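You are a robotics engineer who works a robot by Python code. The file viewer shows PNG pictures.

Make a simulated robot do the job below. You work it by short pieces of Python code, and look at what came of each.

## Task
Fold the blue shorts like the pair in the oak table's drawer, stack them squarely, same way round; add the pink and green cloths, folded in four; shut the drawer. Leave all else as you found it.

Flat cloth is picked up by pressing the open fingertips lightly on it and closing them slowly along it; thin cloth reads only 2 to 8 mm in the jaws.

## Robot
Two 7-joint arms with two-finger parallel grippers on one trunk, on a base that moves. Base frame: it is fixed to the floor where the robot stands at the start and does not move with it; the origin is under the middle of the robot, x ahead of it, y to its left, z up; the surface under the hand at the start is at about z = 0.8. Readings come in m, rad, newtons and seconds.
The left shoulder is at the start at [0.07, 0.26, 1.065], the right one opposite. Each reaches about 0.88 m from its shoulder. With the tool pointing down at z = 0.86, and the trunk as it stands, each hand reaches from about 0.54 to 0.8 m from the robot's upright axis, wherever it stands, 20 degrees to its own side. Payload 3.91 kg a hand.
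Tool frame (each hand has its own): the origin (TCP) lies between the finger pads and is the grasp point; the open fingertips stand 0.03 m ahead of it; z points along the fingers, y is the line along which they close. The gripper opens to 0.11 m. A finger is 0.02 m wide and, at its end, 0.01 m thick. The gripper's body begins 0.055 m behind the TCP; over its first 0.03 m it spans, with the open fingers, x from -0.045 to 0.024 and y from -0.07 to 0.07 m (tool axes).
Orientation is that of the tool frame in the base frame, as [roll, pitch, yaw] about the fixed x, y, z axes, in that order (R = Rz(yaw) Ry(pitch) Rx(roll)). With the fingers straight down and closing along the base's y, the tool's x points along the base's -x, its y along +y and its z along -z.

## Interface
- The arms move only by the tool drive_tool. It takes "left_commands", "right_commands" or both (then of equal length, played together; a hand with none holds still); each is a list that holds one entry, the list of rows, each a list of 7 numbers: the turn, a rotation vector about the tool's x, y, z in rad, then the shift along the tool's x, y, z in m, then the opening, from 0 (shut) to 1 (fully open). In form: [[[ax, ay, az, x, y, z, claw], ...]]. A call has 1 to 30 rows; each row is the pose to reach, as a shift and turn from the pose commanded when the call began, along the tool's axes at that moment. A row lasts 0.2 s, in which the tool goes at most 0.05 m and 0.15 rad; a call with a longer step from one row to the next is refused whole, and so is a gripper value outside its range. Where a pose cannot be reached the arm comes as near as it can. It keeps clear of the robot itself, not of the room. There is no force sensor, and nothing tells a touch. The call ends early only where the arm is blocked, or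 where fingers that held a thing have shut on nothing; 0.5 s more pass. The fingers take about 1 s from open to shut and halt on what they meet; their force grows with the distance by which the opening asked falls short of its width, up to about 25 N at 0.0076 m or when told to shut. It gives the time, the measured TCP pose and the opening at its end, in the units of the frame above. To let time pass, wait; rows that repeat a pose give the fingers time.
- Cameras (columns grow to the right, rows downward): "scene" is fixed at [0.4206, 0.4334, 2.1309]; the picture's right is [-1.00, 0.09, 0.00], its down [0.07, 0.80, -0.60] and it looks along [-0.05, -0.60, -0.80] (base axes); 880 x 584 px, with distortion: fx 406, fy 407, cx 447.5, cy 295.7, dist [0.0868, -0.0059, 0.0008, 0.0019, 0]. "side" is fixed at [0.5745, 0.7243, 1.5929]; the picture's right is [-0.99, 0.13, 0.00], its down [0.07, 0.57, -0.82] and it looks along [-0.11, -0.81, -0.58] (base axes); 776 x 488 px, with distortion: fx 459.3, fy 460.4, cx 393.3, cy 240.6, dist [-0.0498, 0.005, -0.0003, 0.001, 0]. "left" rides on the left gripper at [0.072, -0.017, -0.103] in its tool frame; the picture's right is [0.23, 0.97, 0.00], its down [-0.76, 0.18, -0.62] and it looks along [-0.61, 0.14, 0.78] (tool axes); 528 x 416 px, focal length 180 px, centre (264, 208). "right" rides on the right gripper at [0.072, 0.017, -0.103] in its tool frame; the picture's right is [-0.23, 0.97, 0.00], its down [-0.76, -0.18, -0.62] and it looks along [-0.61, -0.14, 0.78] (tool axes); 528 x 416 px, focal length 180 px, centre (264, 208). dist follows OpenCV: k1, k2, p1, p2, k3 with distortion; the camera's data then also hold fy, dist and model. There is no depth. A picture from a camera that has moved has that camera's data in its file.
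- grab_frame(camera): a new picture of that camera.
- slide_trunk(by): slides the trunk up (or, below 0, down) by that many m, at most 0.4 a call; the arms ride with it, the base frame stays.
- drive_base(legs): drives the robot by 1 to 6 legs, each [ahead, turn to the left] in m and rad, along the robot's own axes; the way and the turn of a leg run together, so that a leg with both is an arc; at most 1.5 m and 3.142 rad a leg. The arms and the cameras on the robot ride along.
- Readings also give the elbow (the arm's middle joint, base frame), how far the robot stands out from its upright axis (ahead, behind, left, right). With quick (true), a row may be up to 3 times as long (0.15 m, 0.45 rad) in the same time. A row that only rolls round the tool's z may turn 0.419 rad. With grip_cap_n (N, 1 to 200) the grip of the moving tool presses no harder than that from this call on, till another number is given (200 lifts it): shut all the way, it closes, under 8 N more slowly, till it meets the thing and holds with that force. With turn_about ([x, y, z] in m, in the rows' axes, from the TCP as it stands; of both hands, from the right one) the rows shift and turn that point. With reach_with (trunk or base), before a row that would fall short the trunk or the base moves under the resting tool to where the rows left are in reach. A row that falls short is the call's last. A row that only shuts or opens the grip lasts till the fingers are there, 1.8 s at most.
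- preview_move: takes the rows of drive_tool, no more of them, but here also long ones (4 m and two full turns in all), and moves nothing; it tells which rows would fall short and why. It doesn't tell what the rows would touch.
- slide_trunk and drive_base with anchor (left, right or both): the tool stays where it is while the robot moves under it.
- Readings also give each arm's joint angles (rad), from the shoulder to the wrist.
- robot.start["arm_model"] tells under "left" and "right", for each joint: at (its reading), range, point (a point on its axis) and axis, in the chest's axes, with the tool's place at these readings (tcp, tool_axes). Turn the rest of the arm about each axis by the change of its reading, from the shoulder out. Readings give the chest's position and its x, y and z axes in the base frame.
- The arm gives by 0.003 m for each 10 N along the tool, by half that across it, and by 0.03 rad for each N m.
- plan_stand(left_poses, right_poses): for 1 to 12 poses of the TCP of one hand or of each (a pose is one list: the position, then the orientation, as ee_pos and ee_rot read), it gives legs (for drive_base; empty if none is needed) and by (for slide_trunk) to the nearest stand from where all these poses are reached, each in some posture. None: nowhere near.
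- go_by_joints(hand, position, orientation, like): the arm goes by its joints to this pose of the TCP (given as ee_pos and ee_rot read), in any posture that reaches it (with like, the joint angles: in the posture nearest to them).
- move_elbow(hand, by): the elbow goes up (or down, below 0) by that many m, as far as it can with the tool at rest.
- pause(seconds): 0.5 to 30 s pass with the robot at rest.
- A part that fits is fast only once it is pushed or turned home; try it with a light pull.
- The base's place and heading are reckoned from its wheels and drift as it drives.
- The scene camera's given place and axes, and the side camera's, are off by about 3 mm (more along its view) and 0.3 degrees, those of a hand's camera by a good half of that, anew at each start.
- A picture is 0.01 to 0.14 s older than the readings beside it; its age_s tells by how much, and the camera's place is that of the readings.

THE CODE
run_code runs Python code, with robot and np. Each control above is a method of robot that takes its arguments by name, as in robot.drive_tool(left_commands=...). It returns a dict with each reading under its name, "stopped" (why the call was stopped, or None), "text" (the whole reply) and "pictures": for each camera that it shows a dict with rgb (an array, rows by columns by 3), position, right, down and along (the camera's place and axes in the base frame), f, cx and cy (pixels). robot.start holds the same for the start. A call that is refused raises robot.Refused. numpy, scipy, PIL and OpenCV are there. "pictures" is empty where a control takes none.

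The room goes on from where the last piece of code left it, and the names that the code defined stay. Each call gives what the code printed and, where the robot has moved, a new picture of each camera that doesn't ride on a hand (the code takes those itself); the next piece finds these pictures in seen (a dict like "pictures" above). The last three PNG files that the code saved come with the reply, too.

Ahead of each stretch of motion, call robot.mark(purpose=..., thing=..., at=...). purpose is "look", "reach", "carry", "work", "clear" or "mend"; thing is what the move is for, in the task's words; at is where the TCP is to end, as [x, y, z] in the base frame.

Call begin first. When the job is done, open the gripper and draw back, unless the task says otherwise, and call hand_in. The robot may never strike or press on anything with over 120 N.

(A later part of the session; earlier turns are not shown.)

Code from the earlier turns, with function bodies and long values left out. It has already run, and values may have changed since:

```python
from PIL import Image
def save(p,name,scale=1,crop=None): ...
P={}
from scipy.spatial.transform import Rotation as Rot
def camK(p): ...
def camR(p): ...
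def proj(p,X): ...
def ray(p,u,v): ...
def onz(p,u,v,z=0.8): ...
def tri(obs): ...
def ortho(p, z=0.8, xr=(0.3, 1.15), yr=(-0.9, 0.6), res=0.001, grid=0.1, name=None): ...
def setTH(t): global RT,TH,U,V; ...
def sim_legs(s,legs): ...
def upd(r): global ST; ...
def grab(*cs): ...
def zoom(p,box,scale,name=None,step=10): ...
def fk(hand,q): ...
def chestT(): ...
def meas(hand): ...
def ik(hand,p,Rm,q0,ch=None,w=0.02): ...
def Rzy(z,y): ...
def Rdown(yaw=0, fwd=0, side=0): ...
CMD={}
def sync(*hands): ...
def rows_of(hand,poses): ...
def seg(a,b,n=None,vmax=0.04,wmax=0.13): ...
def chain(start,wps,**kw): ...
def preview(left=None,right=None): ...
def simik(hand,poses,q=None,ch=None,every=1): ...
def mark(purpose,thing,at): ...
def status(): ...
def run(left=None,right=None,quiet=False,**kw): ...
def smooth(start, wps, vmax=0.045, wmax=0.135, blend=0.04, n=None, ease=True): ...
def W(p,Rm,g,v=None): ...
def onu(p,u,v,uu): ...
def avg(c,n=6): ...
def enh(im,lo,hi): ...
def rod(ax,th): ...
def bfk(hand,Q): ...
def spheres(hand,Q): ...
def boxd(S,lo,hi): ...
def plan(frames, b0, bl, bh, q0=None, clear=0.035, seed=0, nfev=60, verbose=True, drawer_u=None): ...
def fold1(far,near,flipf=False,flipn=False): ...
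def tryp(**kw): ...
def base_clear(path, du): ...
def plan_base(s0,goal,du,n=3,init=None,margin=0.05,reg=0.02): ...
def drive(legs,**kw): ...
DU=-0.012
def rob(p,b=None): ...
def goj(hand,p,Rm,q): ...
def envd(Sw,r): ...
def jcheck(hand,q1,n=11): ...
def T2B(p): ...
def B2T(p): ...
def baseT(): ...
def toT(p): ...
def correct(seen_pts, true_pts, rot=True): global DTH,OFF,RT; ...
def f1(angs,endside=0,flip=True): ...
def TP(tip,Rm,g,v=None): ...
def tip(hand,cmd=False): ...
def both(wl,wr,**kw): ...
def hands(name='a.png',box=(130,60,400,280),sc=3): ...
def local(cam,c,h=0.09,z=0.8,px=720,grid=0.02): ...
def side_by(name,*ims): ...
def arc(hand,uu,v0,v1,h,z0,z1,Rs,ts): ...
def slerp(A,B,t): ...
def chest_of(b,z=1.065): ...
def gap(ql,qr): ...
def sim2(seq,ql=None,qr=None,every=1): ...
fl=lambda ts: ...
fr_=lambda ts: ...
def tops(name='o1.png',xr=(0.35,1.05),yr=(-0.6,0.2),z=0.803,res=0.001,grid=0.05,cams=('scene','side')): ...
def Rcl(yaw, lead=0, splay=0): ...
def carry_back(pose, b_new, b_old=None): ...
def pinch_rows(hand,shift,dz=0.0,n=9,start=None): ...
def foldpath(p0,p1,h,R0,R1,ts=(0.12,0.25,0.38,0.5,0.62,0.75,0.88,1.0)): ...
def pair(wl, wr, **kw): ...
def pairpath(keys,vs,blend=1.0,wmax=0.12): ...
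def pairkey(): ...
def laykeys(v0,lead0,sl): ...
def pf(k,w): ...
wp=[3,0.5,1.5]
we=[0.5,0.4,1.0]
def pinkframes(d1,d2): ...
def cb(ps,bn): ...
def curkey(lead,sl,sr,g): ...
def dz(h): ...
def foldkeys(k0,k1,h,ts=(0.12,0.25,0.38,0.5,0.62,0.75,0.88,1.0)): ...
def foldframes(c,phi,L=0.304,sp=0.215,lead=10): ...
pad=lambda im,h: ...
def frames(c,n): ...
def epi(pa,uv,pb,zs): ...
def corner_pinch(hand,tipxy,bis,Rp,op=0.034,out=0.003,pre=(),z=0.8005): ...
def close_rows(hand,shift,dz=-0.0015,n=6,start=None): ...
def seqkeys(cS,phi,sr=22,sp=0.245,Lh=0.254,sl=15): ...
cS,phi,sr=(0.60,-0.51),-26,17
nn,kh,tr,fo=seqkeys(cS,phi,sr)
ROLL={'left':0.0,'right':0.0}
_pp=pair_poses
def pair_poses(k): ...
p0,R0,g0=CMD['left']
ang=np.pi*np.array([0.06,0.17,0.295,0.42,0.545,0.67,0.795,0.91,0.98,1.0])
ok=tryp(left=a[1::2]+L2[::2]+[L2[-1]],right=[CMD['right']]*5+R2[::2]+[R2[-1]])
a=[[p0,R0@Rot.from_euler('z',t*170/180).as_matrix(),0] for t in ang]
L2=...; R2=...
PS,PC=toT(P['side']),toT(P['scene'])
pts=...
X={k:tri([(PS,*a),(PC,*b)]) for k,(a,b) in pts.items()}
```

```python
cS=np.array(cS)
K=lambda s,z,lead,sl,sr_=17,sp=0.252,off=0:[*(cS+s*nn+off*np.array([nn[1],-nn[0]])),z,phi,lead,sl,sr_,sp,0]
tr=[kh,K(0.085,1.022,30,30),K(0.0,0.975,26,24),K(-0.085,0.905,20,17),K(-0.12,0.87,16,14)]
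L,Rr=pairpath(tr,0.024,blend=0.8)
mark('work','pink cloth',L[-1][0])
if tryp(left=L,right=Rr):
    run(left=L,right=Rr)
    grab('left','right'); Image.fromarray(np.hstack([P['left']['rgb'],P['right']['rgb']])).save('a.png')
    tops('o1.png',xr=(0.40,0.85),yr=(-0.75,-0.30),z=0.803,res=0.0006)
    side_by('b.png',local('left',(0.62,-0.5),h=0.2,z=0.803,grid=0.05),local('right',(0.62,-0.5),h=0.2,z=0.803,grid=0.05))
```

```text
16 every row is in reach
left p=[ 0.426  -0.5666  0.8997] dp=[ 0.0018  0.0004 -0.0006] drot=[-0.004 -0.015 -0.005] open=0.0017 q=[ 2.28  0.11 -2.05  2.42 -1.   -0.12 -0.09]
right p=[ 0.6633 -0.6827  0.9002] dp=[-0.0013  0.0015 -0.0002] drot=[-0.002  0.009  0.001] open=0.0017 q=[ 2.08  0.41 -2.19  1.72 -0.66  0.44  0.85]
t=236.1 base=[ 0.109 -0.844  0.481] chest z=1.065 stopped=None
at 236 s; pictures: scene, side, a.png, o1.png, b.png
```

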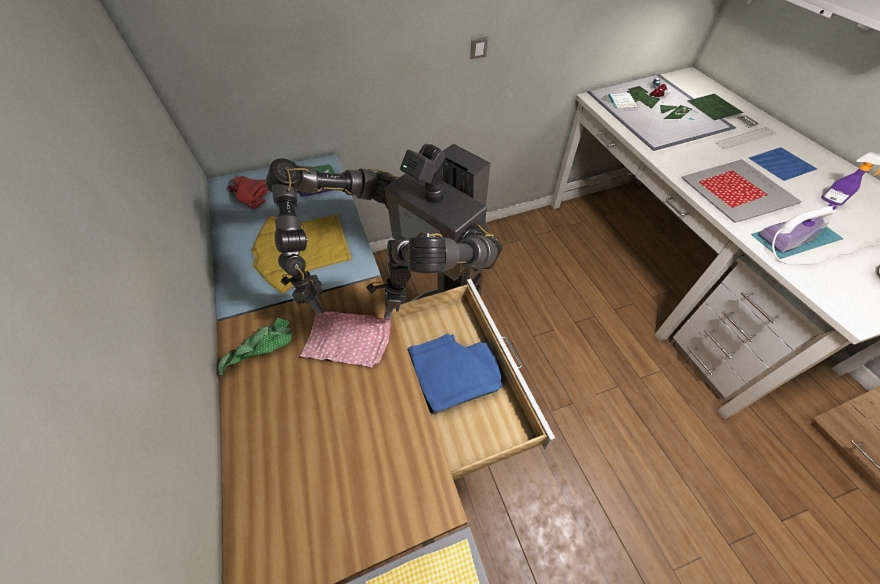

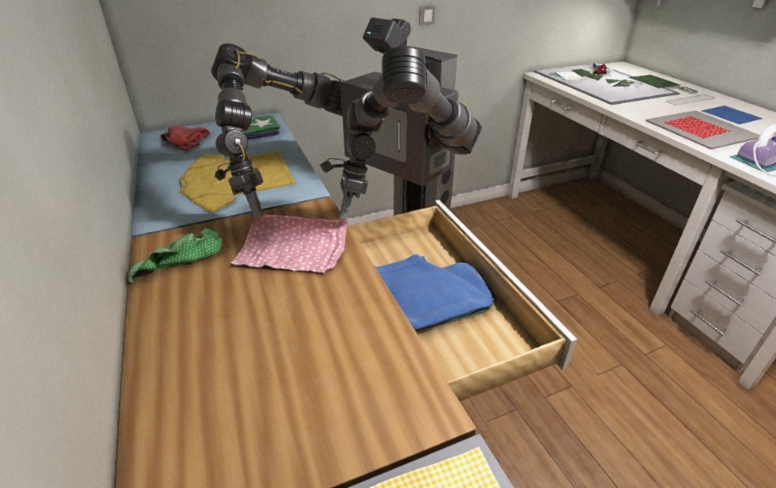

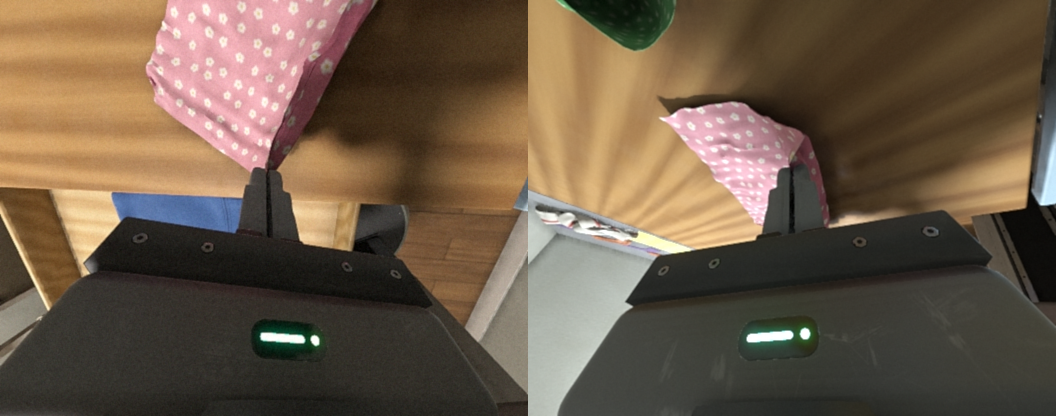

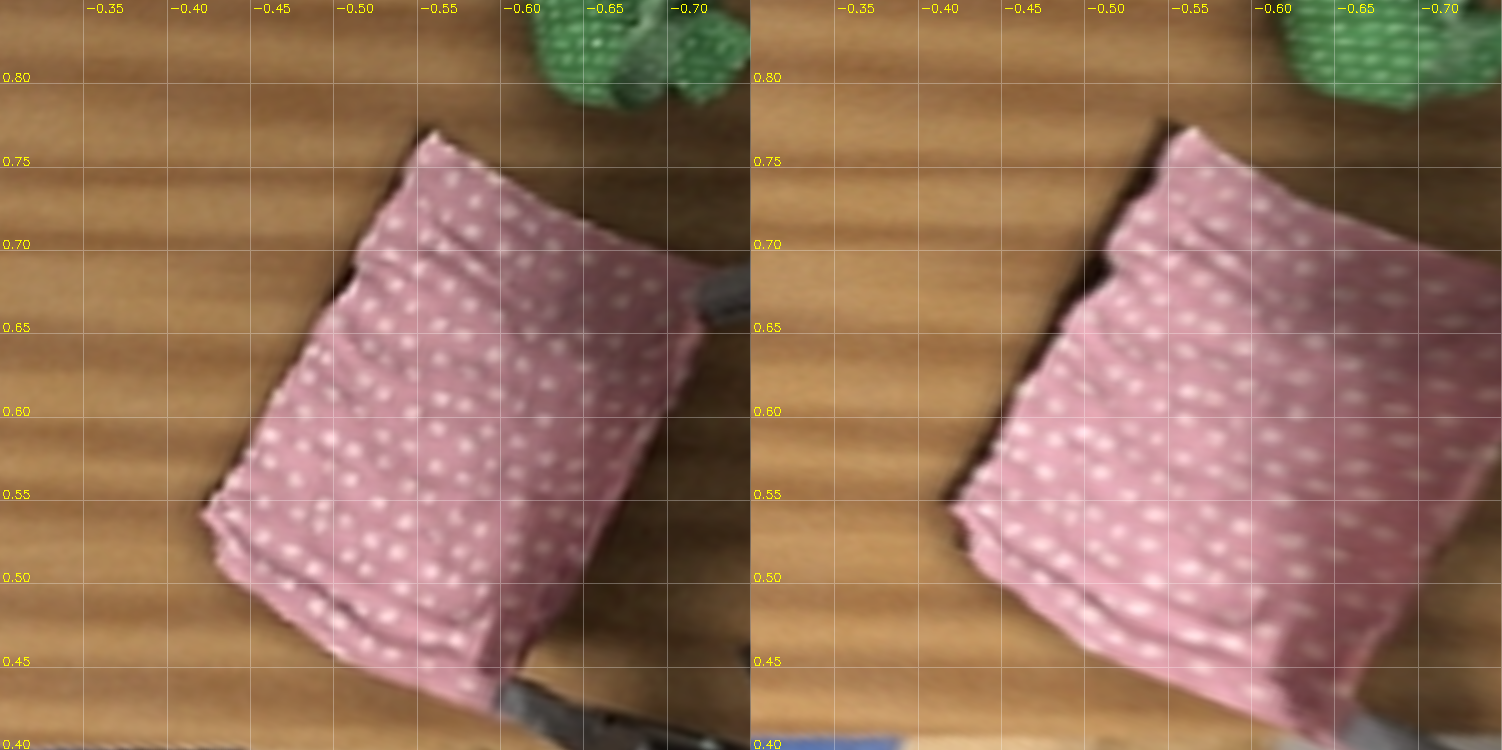

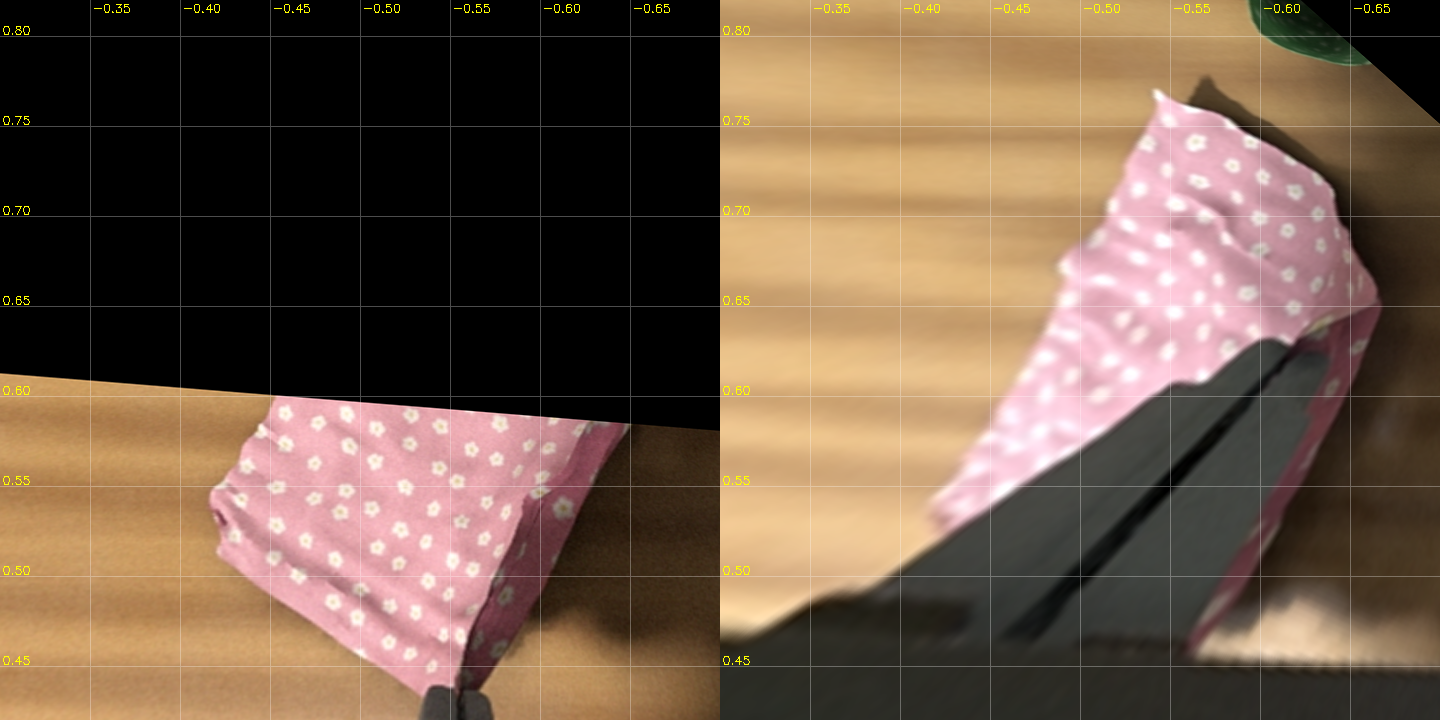

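```python
kE=[0.6265,-0.50,0.816,-25.6,10,18,17,0.245,0]
fo=[tr[-1],K(-0.09,0.888,14,14,sp=0.247),K(-0.04,0.879,12,16,sp=0.246,off=0.008),K(-0.003,0.85,11,17,sp=0.245,off=0.016),kE]
print(np.round(np.array(fo)[:,:3],3))
L,Rr=pairpath(fo,0.022,blend=0.8)
mark('work','pink cloth',L[-1][0])
if tryp(left=L,right=Rr):
    run(left=L,right=Rr)
    grab('left','right'); hands('a.png',(130,40,400,260),3)
    tops('o1.png',xr=(0.40,0.85),yr=(-0.75,-0.30),z=0.806,res=0.0006)
    side_by('b.png',local('left',(0.52,-0.46),h=0.08,z=0.805),local('right',(0.73,-0.57),h=0.08,z=0.805))
```

```text
[[ 0.547 -0.618  0.87 ]
 [ 0.561 -0.591  0.888]
 [ 0.59  -0.549  0.879]
 [ 0.613 -0.52   0.85 ]
 [ 0.626 -0.5    0.816]]
10 every row is in reach
left p=[ 0.5063 -0.4474  0.8466] dp=[ 0.0008  0.0004 -0.0004] drot=[-0.001 -0.004 -0.001] open=0.0017 q=[ 2.05  0.45 -2.19  2.04 -0.87 -0.11 -0.78]
right p=[ 0.7421 -0.5609  0.8464] dp=[-0.0004  0.0004 -0.0006] drot=[ 0.001  0.001 -0.004] open=0.0017 q=[ 1.81 -0.07 -2.39  0.78 -0.66  0.94  0.65]
t=238.7 base=[ 0.109 -0.844  0.481] chest z=1.065 stopped=None
at 239 s; pictures: scene, side, a.png, o1.png, b.png
```

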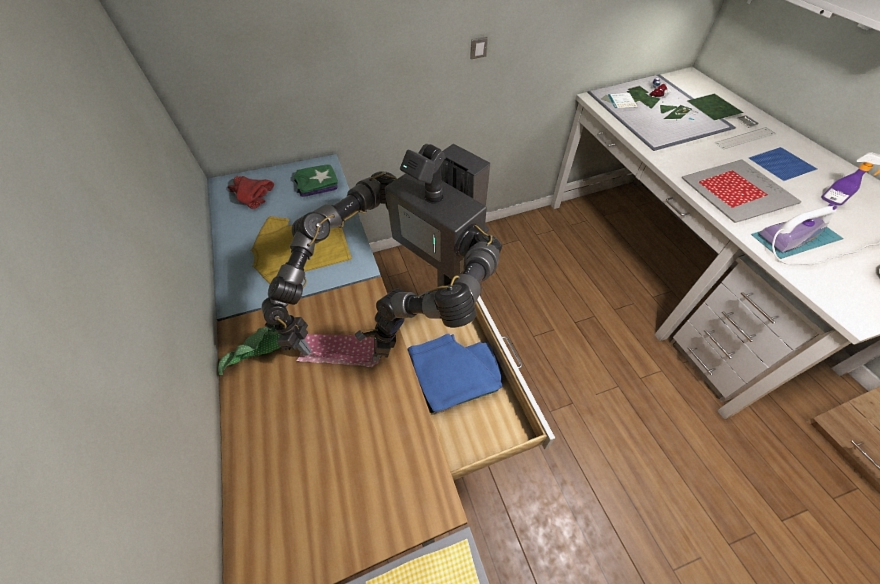

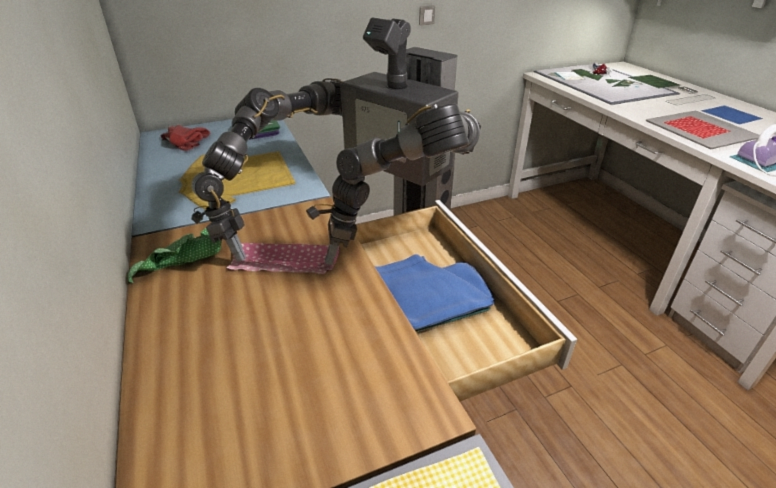

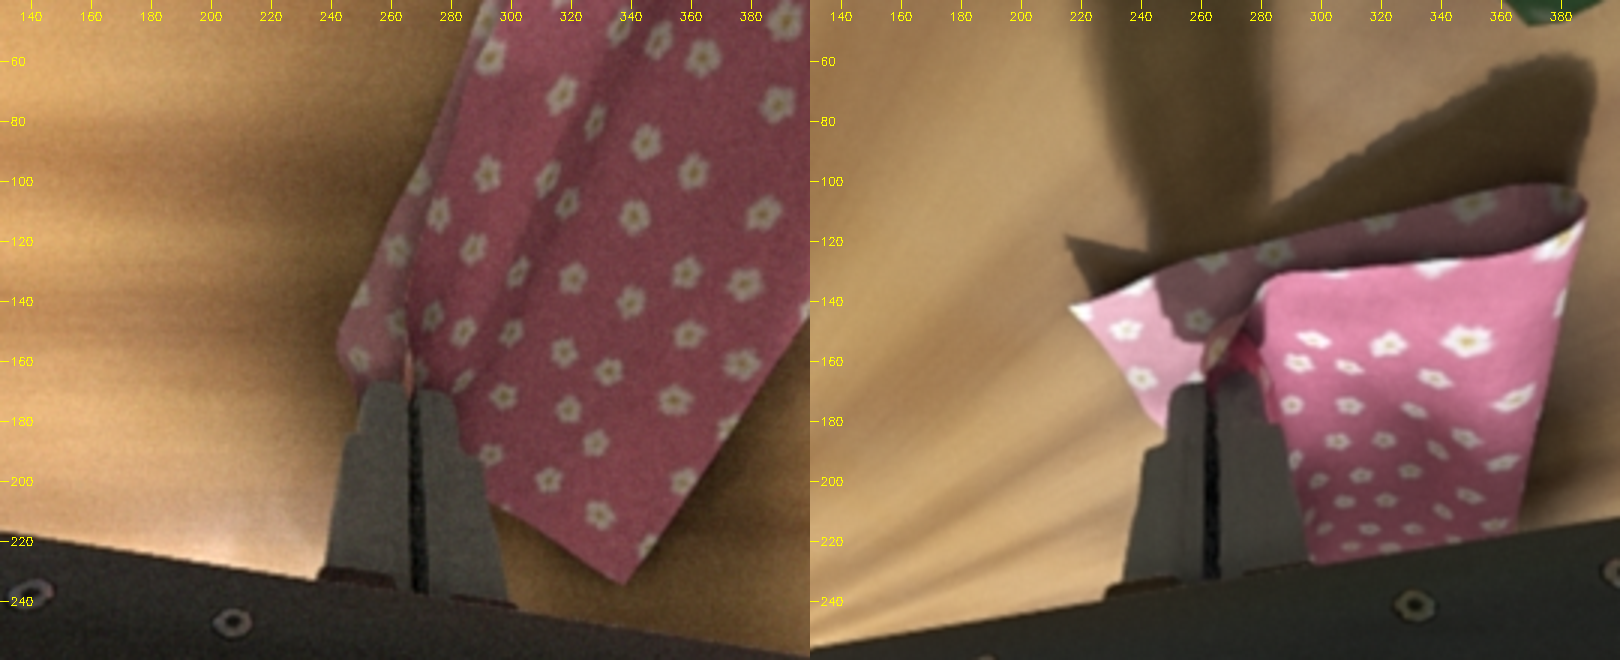

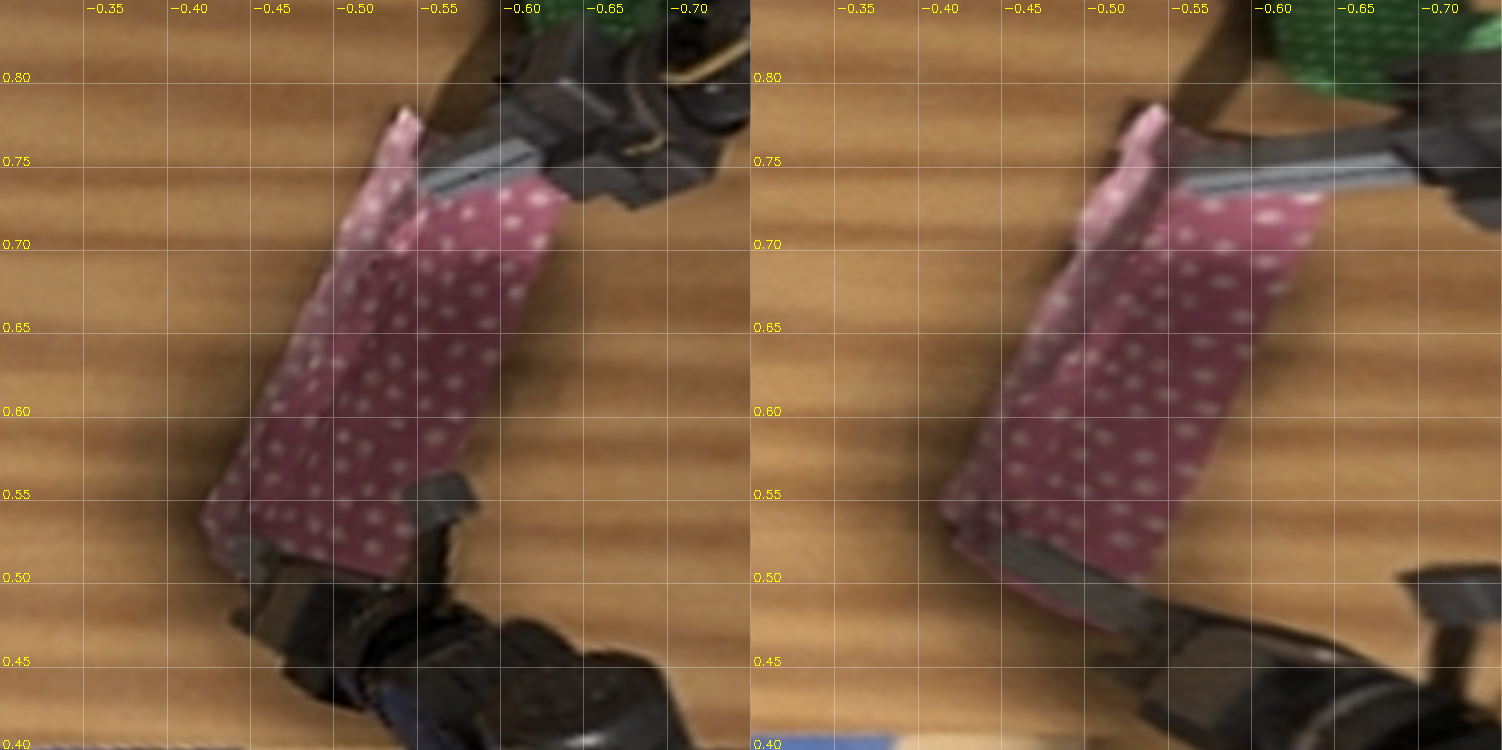

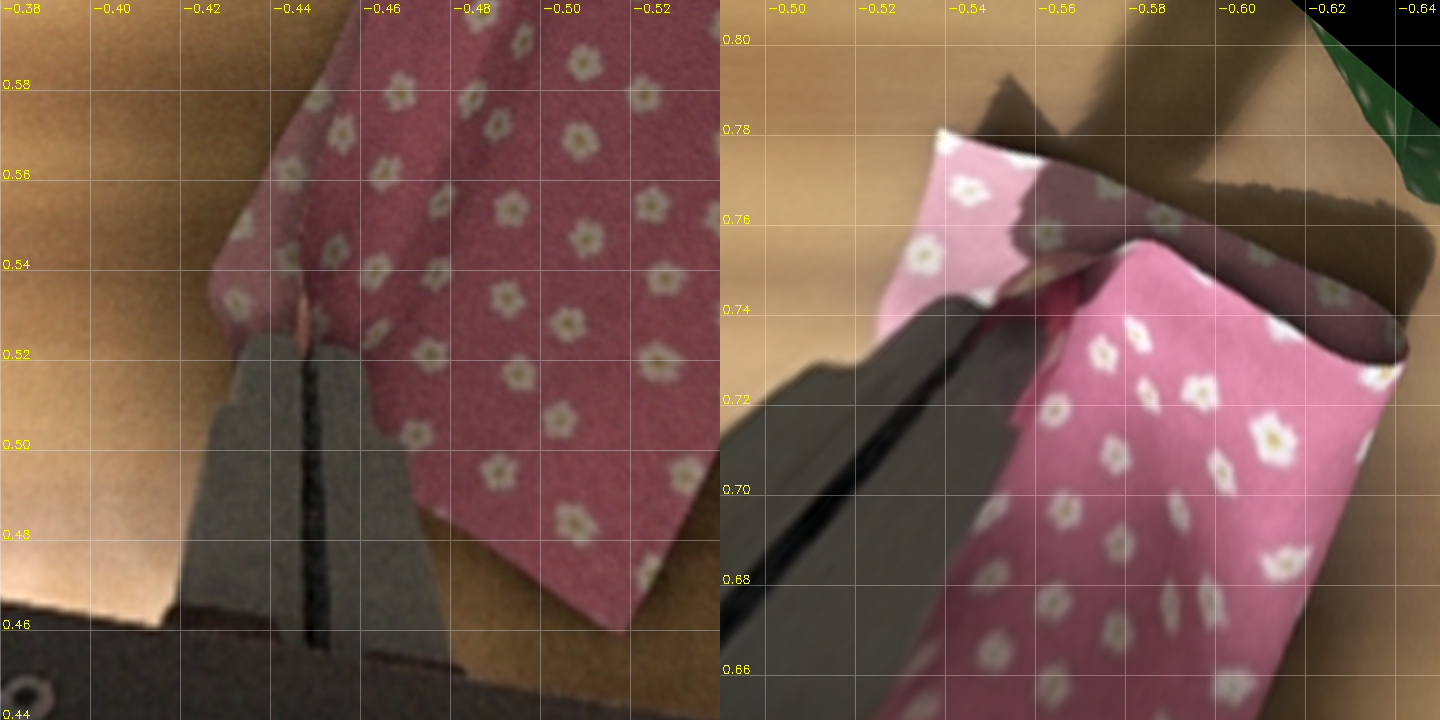

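```python
def ks(k,ds,z,dphi=0): 
    k=list(k); k[0]+=ds*nn[0]; k[1]+=ds*nn[1]; k[2]=z; k[3]+=dphi; return k
keys=[kE,ks(kE,-0.014,0.848),ks(kE,-0.028,0.845),ks(kE,-0.013,0.812,1.0)]
L,Rr=pairpath(keys,0.02,blend=0.7)
mark('work','pink cloth',L[-1][0])
if tryp(left=L,right=Rr):
    run(left=L,right=Rr)
    grab('left','right'); hands('a.png',(130,40,400,260),3)
    side_by('b.png',local('left',(0.52,-0.46),h=0.08,z=0.805),local('right',(0.73,-0.57),h=0.08,z=0.805))
```

```text
6 every row is in reach
left p=[ 0.4992 -0.462   0.8437] dp=[ 0.0002 -0.0003  0.0007] drot=[ 0.    -0.003 -0.001] open=0.0017 q=[ 2.04  0.42 -2.19  2.08 -0.88 -0.15 -0.7 ]
right p=[ 0.7376 -0.5709  0.845 ] dp=[-0.0003  0.0001  0.002 ] drot=[ 0.003 -0.001 -0.005] open=0.0017 q=[ 1.83 -0.03 -2.36  0.86 -0.67  0.89  0.63]
t=240.5 base=[ 0.109 -0.844  0.481] chest z=1.066 stopped=None
at 241 s; pictures: scene, side, a.png, b.png
```

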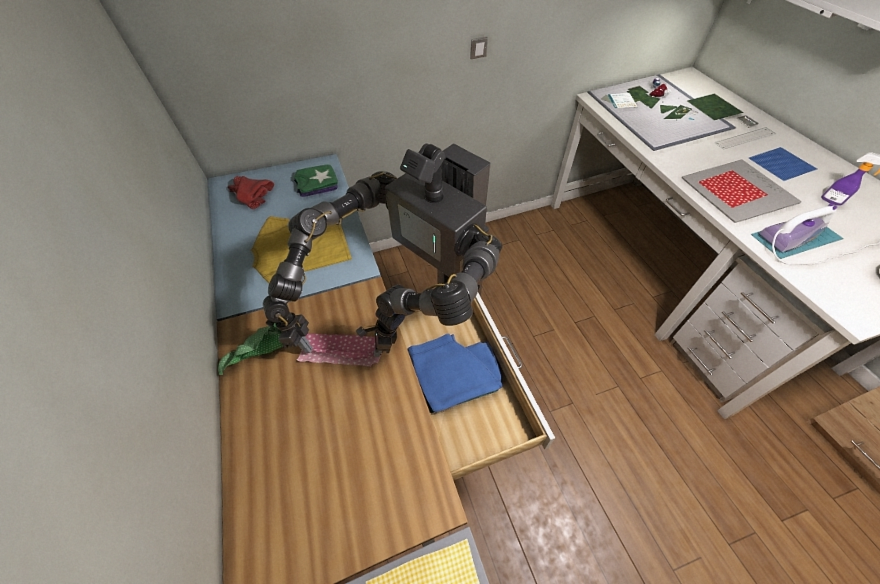

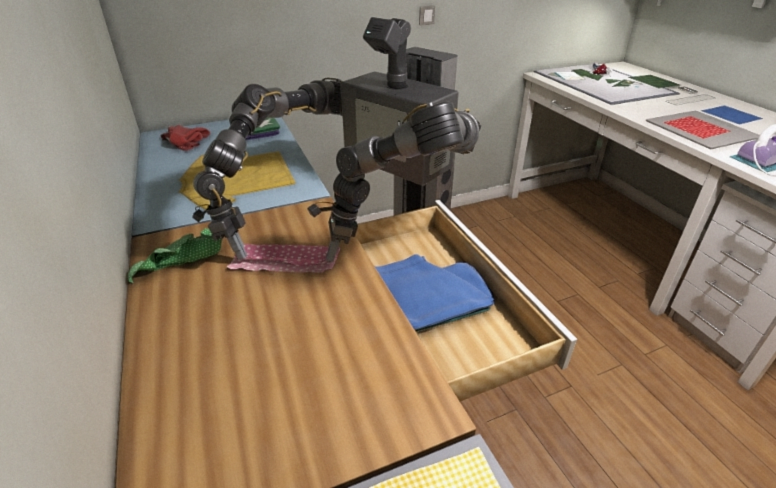

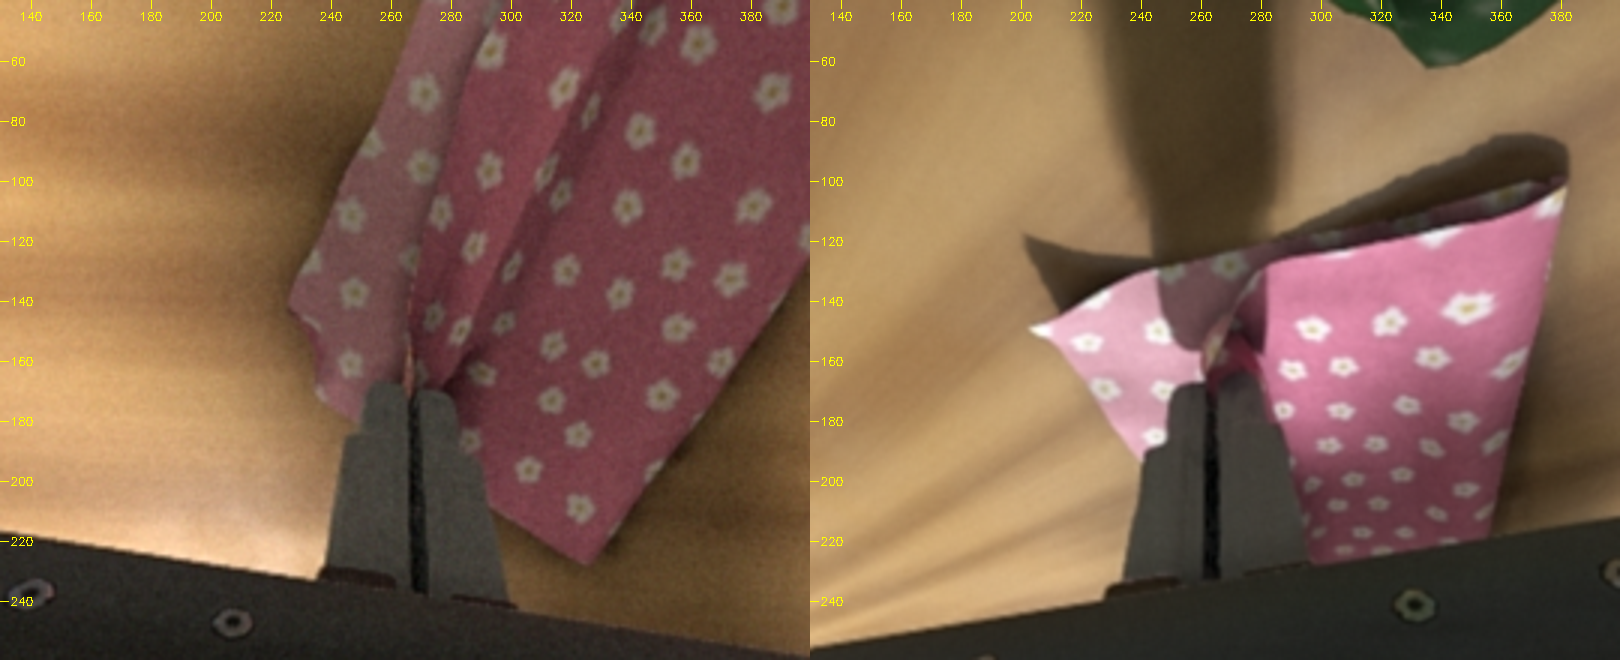

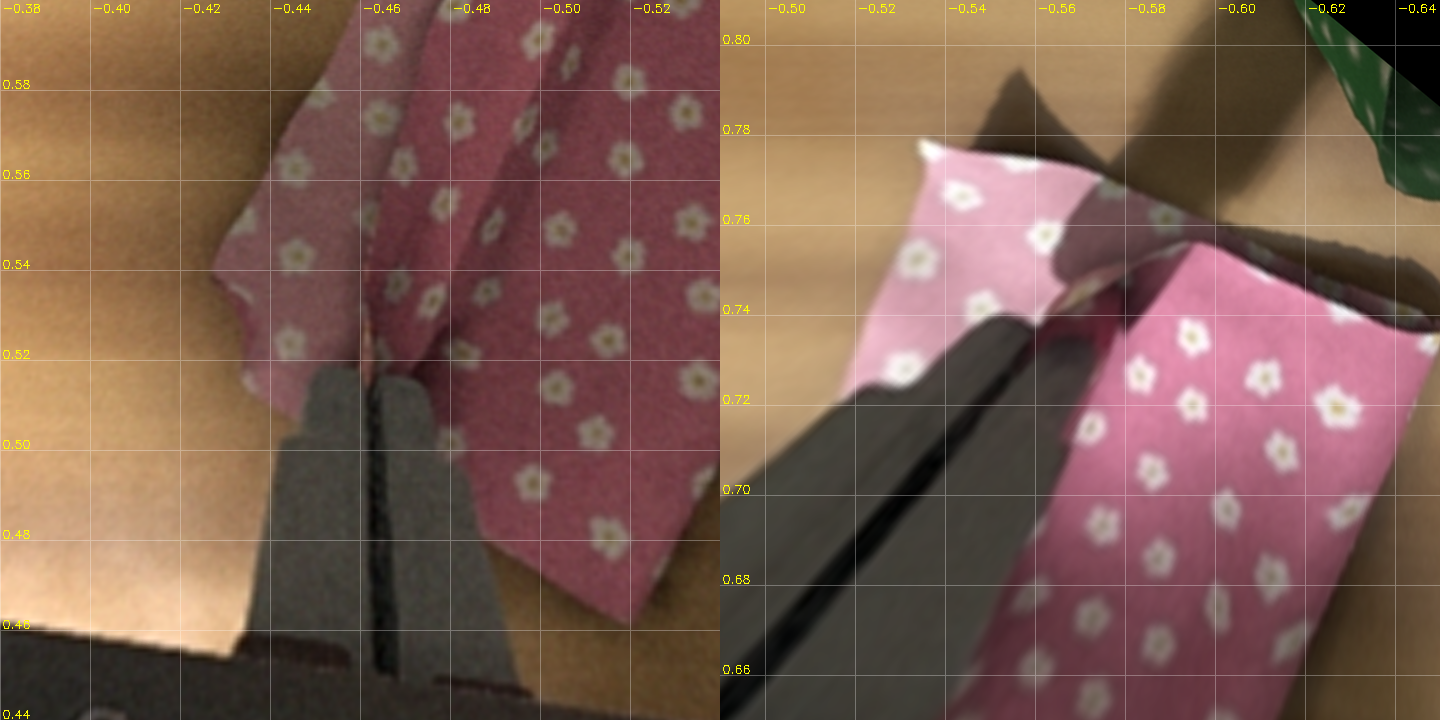

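```python
RL=ROLL['left']; ROLL['left']=0.0
fr=[pf([0.505,-0.48,0.802,-116,0,16,16,0.082,0],wp),pf([0.52,-0.46,1.09,-105,30,16,16,0.082,0],we),pf([0.33,-0.36,0.99,-90,25,16,16,0.082,0],we),pf([0.13,-0.36,0.79,-90,10,16,16,0.082,0],we),pf([0.29,-0.36,0.725,-90,5,16,16,0.082,0],wp)]
ROLL['left']=RL
q0={'left':np.array([2.0,0.1,-2.0,1.5,-1.2,0.3,1.0]),'right':np.array([2.0,0.2,-2.1,1.5,-1.2,0.4,1.0])}
for tz in (1.065,1.15):
    s,inf,Q=plan(fr,[-0.15,-0.36,-0.1,tz],[-0.4,-0.6,-0.4,tz-0.001],[0.0,-0.15,0.3,tz+0.001],q0=q0,drawer_u=0.025)
```

```text
cost 0.037 base [-0.147 -0.207 -0.392  1.066] arm gap [0.053 0.035 0.035 0.035 0.038]
  left 0 err 0.000 z [-0.14 -0.29 -0.95] y [ 0.9  -0.44  0.  ] q [ 1.75 -0.12 -2.47  0.61 -0.63  1.02  1.18]
  left 1 err 0.000 z [ 0.41 -0.4  -0.82] y [ 0.87 -0.09  0.48] q [ 2.34  0.1  -2.18  1.23 -0.85  0.44  1.51]
  left 2 err 0.000 z [ 0.4  -0.26 -0.88] y [0.92 0.1  0.38] q [ 2.41  0.25 -1.9   2.19 -1.1   0.12  2.39]
  left 3 err 0.000 z [ 0.04 -0.17 -0.99] y [1.   0.   0.04] q [ 1.98 -0.13 -1.89  2.41 -1.01 -0.15  2.87]
  left 4 err 0.000 z [ 0.09 -0.25 -0.96] y [1.   0.03 0.08] q [ 1.74  0.25 -2.02  2.11 -0.98 -0.28  2.18]
  right 0 err 0.000 z [ 0.14  0.28 -0.95] y [-0.9   0.44 -0.  ] q [ 1.75 -0.08 -2.29  0.67 -0.84  0.85  1.13]
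  right 1 err 0.000 z [ 0.57  0.15 -0.81] y [-0.79  0.36 -0.5 ] q [ 2.22  0.09 -2.02  1.07 -0.89  0.49  1.17]
  right 2 err 0.000 z [ 0.4   0.29 -0.87] y [-0.91  0.11 -0.39] q [ 2.18  0.32 -1.79  1.92 -0.91  0.21  1.42]
  right 3 err 0.000 z [ 0.03  0.31 -0.95] y [-1.    0.   -0.03] q [ 1.86  0.37 -1.93  2.41 -0.89 -0.04  1.59]
  right 4 err 0.000 z [ 0.09  0.27 -0.96] y [-1.    0.02 -0.08] q [ 1.7   0.21 -1.98  1.79 -0.88  0.06  1.2 ]
cost 0.036 base [-0.131 -0.226 -0.372  1.149] arm gap [0.049 0.035 0.035 0.04  0.037]
  left 0 err 0.000 z [-0.13 -0.27 -0.95] y [ 0.9  -0.44  0.  ] q [ 1.65 -0.1  -2.47  0.72 -0.55  0.84  1.21]
  left 1 err 0.000 z [ 0.4  -0.39 -0.83] y [ 0.88 -0.1   0.47] q [ 2.3   0.14 -2.26  1.49 -0.7   0.26  1.65]
  left 2 err 0.000 z [ 0.39 -0.26 -0.88] y [0.92 0.1  0.38] q [ 2.37  0.14 -2.11  2.33 -0.91 -0.14  2.52]
  left 3 err 0.000 z [ 0.04 -0.22 -0.98] y [1.   0.01 0.04] q [ 1.82 -0.26 -2.15  2.41 -0.92 -0.5   2.88]
  left 4 err 0.000 z [ 0.09 -0.24 -0.97] y [1.   0.03 0.08] q [ 1.66  0.16 -2.28  2.05 -0.73 -0.43  2.12]
  right 0 err 0.000 z [ 0.13  0.27 -0.95] y [-0.9   0.44 -0.  ] q [ 1.64 -0.01 -2.21  0.82 -0.81  0.62  1.16]
  right 1 err 0.000 z [ 0.55  0.15 -0.82] y [-0.8   0.35 -0.48] q [ 2.12  0.19 -1.96  1.34 -0.87  0.25  1.27]
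  right 2 err 0.000 z [ 0.41  0.29 -0.87] y [-0.91  0.11 -0.39] q [ 2.06  0.3  -1.86  2.07 -0.87 -0.04  1.5 ]
  right 3 err 0.000 z [ 0.07  0.31 -0.95] y [-1.    0.02 -0.07] q [ 1.66  0.29 -2.08  2.41 -0.84 -0.39  1.56]
  right 4 err 0.000 z [ 0.09  0.26 -0.96] y [-1.    0.03 -0.08] q [ 1.55  0.17 -2.08  1.76 -0.79 -0.09  1.18]
at 241 s; pictures: none, as the robot has not moved
```

```python
goal=np.array([-0.14,-0.28,-0.27])
legs,path=plan_base(baseT(),goal,DU,init=[[-0.3,-0.5],[-0.55,-1.0],[0.1,0.8]],margin=0.06)
print(np.round(path[::max(1,len(path)//12)],2))
RL=ROLL['left']; ROLL['left']=0.0
hl,hr=pair_poses([0.48,-0.47,0.91,-116,3,16,16,0.09,0.4])
ROLL['left']=RL
bl,br=carry_back(hl,goal),carry_back(hr,goal); print(np.round(bl[0],3),np.round(br[0],3))
tl=CMD['left'][0]+0.03*CMD['left'][1][:,2]; tr_=CMD['right'][0]+0.03*CMD['right'][1][:,2]; Rl=CMD['left'][1]; Rr_=CMD['right'][1]
dphi=np.array([nn[1],-nn[0],0]); n3=np.r_[nn,0]
el=0.85*n3-0.5*dphi; er=0.7*n3+0.7*dphi
l1=[TP(tl+el*0.0042*i**1.1+[0,0,0.0009*i],Rl,min(0.28,0.07*i)) for i in range(1,6)]
r1=[TP(tr_+er*0.0042*i**1.1+[0,0,0.0009*i],Rr_,min(0.28,0.07*i)) for i in range(1,6)]
Rmid=Rl@Rot.from_euler('z',-np.radians(60)).as_matrix()
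wl=[TP(tl+el*0.035+[0,0,0.03],Rl,0.3,0.02),TP(tl+el*0.02+[0.02,0,0.085],Rmid,0.35),bl]
wr=[TP(tr_+er*0.03+[0,0,0.03],Rr_,0.3,0.02),TP(tr_+[0.0,-0.01,0.085],slerp(Rr_,br[1],0.4) if True else Rr_,0.35),br]
a=smooth(l1[-1],wl,blend=0.03); b_=smooth(r1[-1],wr,blend=0.03); n=max(len(a),len(b_))
L=l1+smooth(l1[-1],wl,n=n,blend=0.03); Rr=r1+smooth(r1[-1],wr,n=n,blend=0.03)
print(len(L),tryp(left=L,right=Rr))
```

```text
legs [[-0.328, -1.819], [-0.612, -0.035], [0.217, 1.103]] end [-0.14 -0.28 -0.27] clear col 0.060 legs 0.102 max heading 0.45
[[ 0.1  -0.85  0.45]
 [ 0.03 -0.86  0.01]
 [-0.05 -0.85 -0.43]
 [-0.11 -0.8  -0.86]
 [-0.15 -0.73 -1.3 ]
 [-0.18 -0.6  -1.35]
 [-0.21 -0.45 -1.35]
 [-0.24 -0.31 -1.36]
 [-0.27 -0.17 -1.37]
 [-0.27 -0.17 -1.17]
 [-0.24 -0.21 -0.91]
 [-0.21 -0.25 -0.64]
 [-0.16 -0.27 -0.38]]
[ 0.675 -0.51   0.941] [ 0.706 -0.611  0.941]
25 every row is in reach
25 True
at 241 s; pictures: scene, side
```

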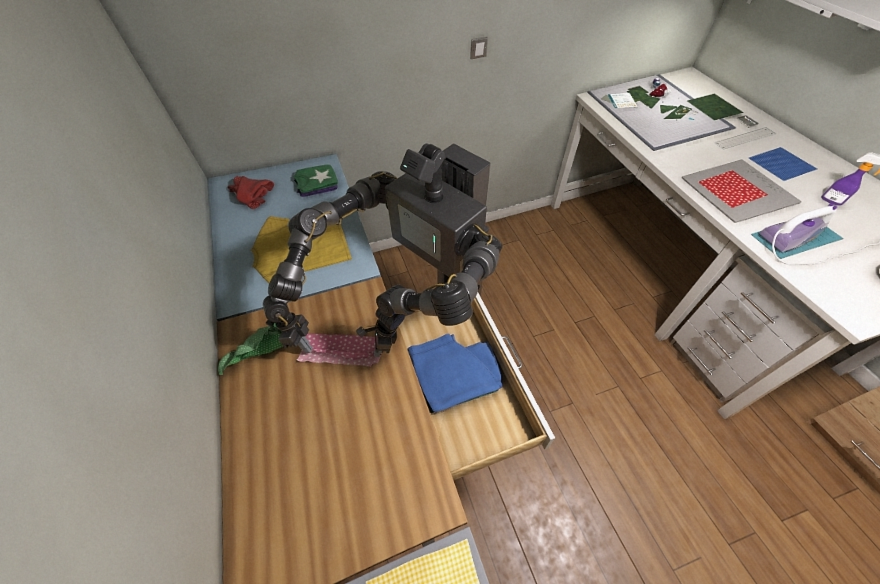

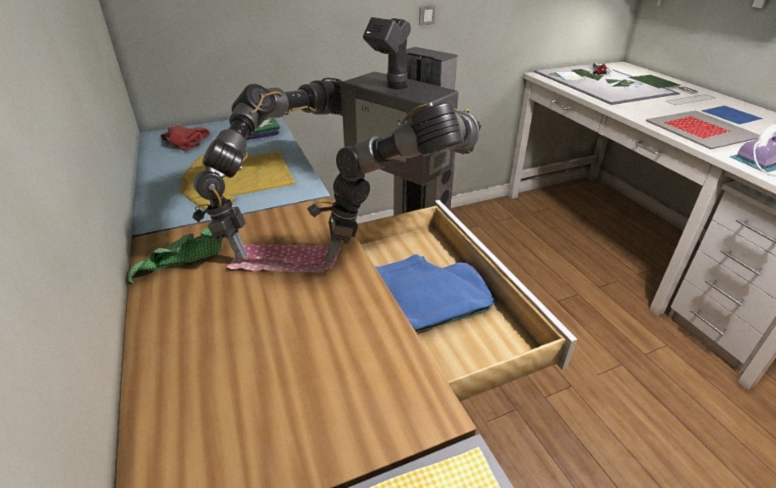

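```python
mark('clear','pink cloth',L[-1][0])
run(left=L,right=Rr); ROLL['left']=0.0
PC=toT(P['scene']); print(onz(PC,208,177,0.8),onz(PC,338,155,0.8),onz(PC,375,250,0),onz(PC,552,204,0),onz(PC,553,207,0),onz(PC,657,336,0),onz(PC,720,414,0))
grab('left','right'); Image.fromarray(np.hstack([P['left']['rgb'],P['right']['rgb']])).save('a.png')
tops('o1.png',xr=(0.40,0.85),yr=(-0.75,-0.30),z=0.806,res=0.0006)
side_by('b.png',local('left',(0.62,-0.53),h=0.2,z=0.805,grid=0.05),local('right',(0.62,-0.53),h=0.2,z=0.805,grid=0.05))
```

```text
left p=[ 0.6744 -0.509   0.9413] dp=[-0.0003  0.0006 -0.0001] drot=[-0.003 -0.003  0.001] open=0.0429 q=[ 1.93 -0.03 -2.    0.85 -1.21  0.73  0.81]
right p=[ 0.7057 -0.6105  0.9416] dp=[-0.0002  0.0009  0.0002] drot=[-0.007 -0.002 -0.   ] open=0.0424 q=[ 1.99  0.17 -1.96  1.25 -1.09  0.51  1.38]
t=246.1 base=[ 0.109 -0.844  0.481] chest z=1.065 stopped=None
[ 1.0369 -1.7447  0.8   ] [ 0.3919 -1.72    0.8   ] [ 0.3012 -1.7446  0.    ] [-1.1123 -1.7278  0.    ] [-1.1026 -1.6946  0.    ] [-1.1024 -0.4638  0.    ] [-1.0933  0.0302  0.    ]
at 246 s; pictures: scene, side, a.png, o1.png, b.png
```

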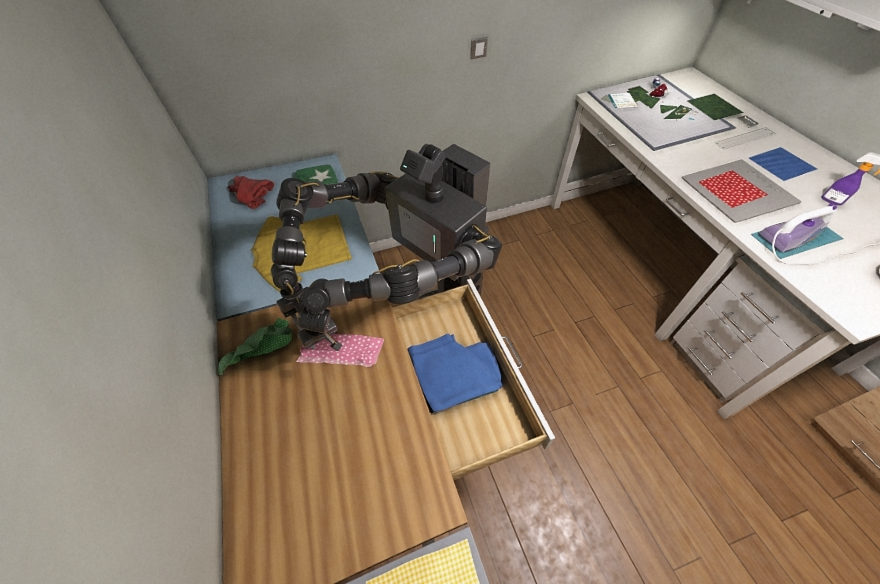

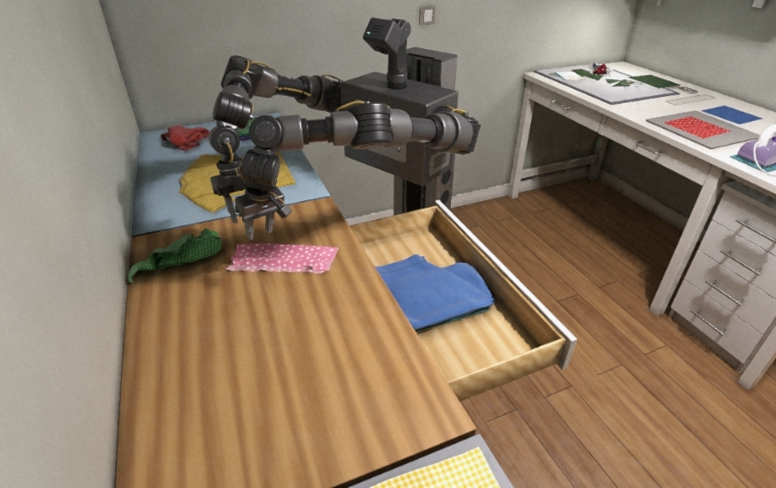

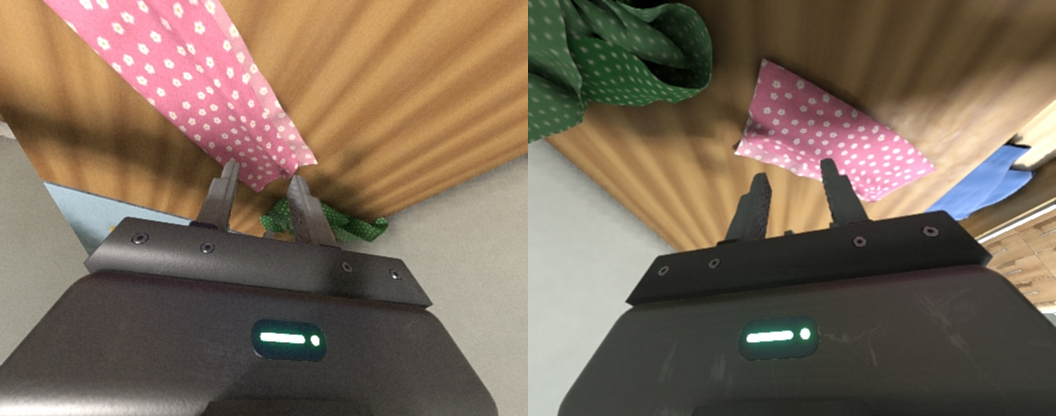

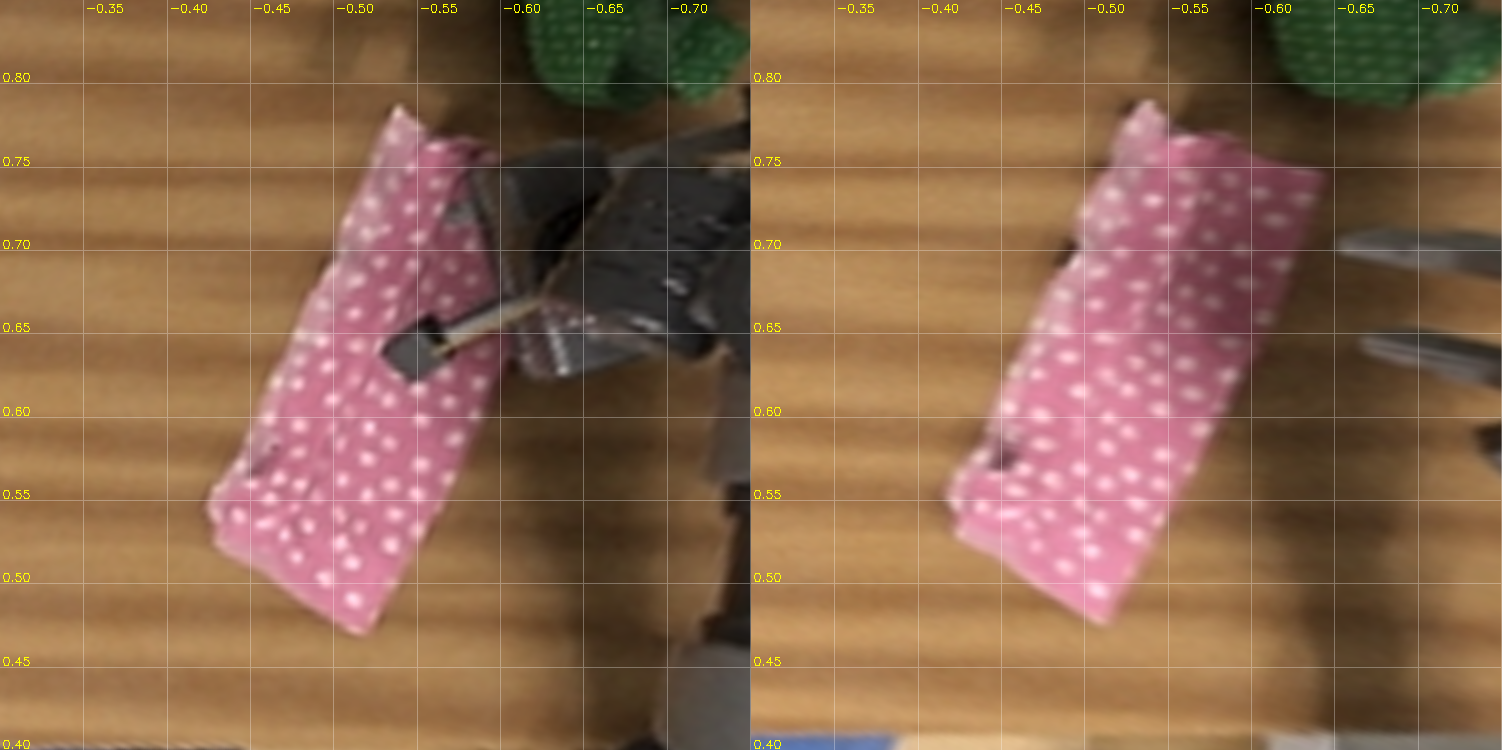

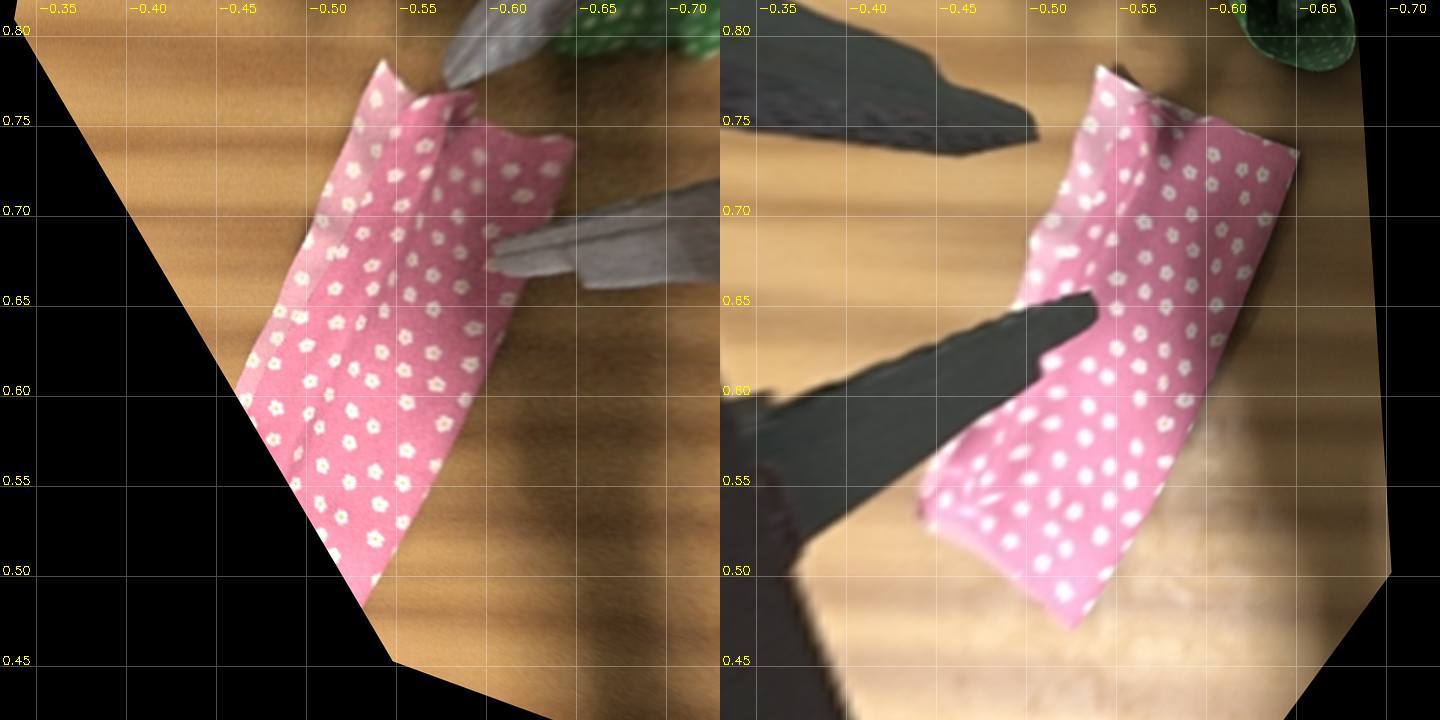

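```python
mark('reach','pink cloth',[0.48,-0.47,0.94])
r=drive(legs)
grab('left','right','scene','side'); Image.fromarray(np.hstack([P['left']['rgb'],P['right']['rgb']])).save('a.png')
side_by('b.png',*[local(c,(0.60,-0.52),h=0.21,z=0.804,grid=0.02,px=630) for c in ('left','right','scene')])
```

```text
left p=[ 0.4945 -0.4043  0.9413] dp=[ 0.0004 -0.0034 -0.0001] drot=[-0.003  0.001 -0.006] open=0.0429 q=[ 1.93 -0.03 -2.    0.84 -1.21  0.74  0.81]
right p=[ 0.4487 -0.5006  0.9411] dp=[-0.0004 -0.0031 -0.0003] drot=[-0.002  0.001 -0.004] open=0.0424 q=[ 1.99  0.18 -1.96  1.25 -1.09  0.51  1.38]
t=256.9 base=[-0.15  -0.271 -0.253] chest z=1.065 stopped=None
at 257 s; pictures: scene, side, a.png, b.png
```

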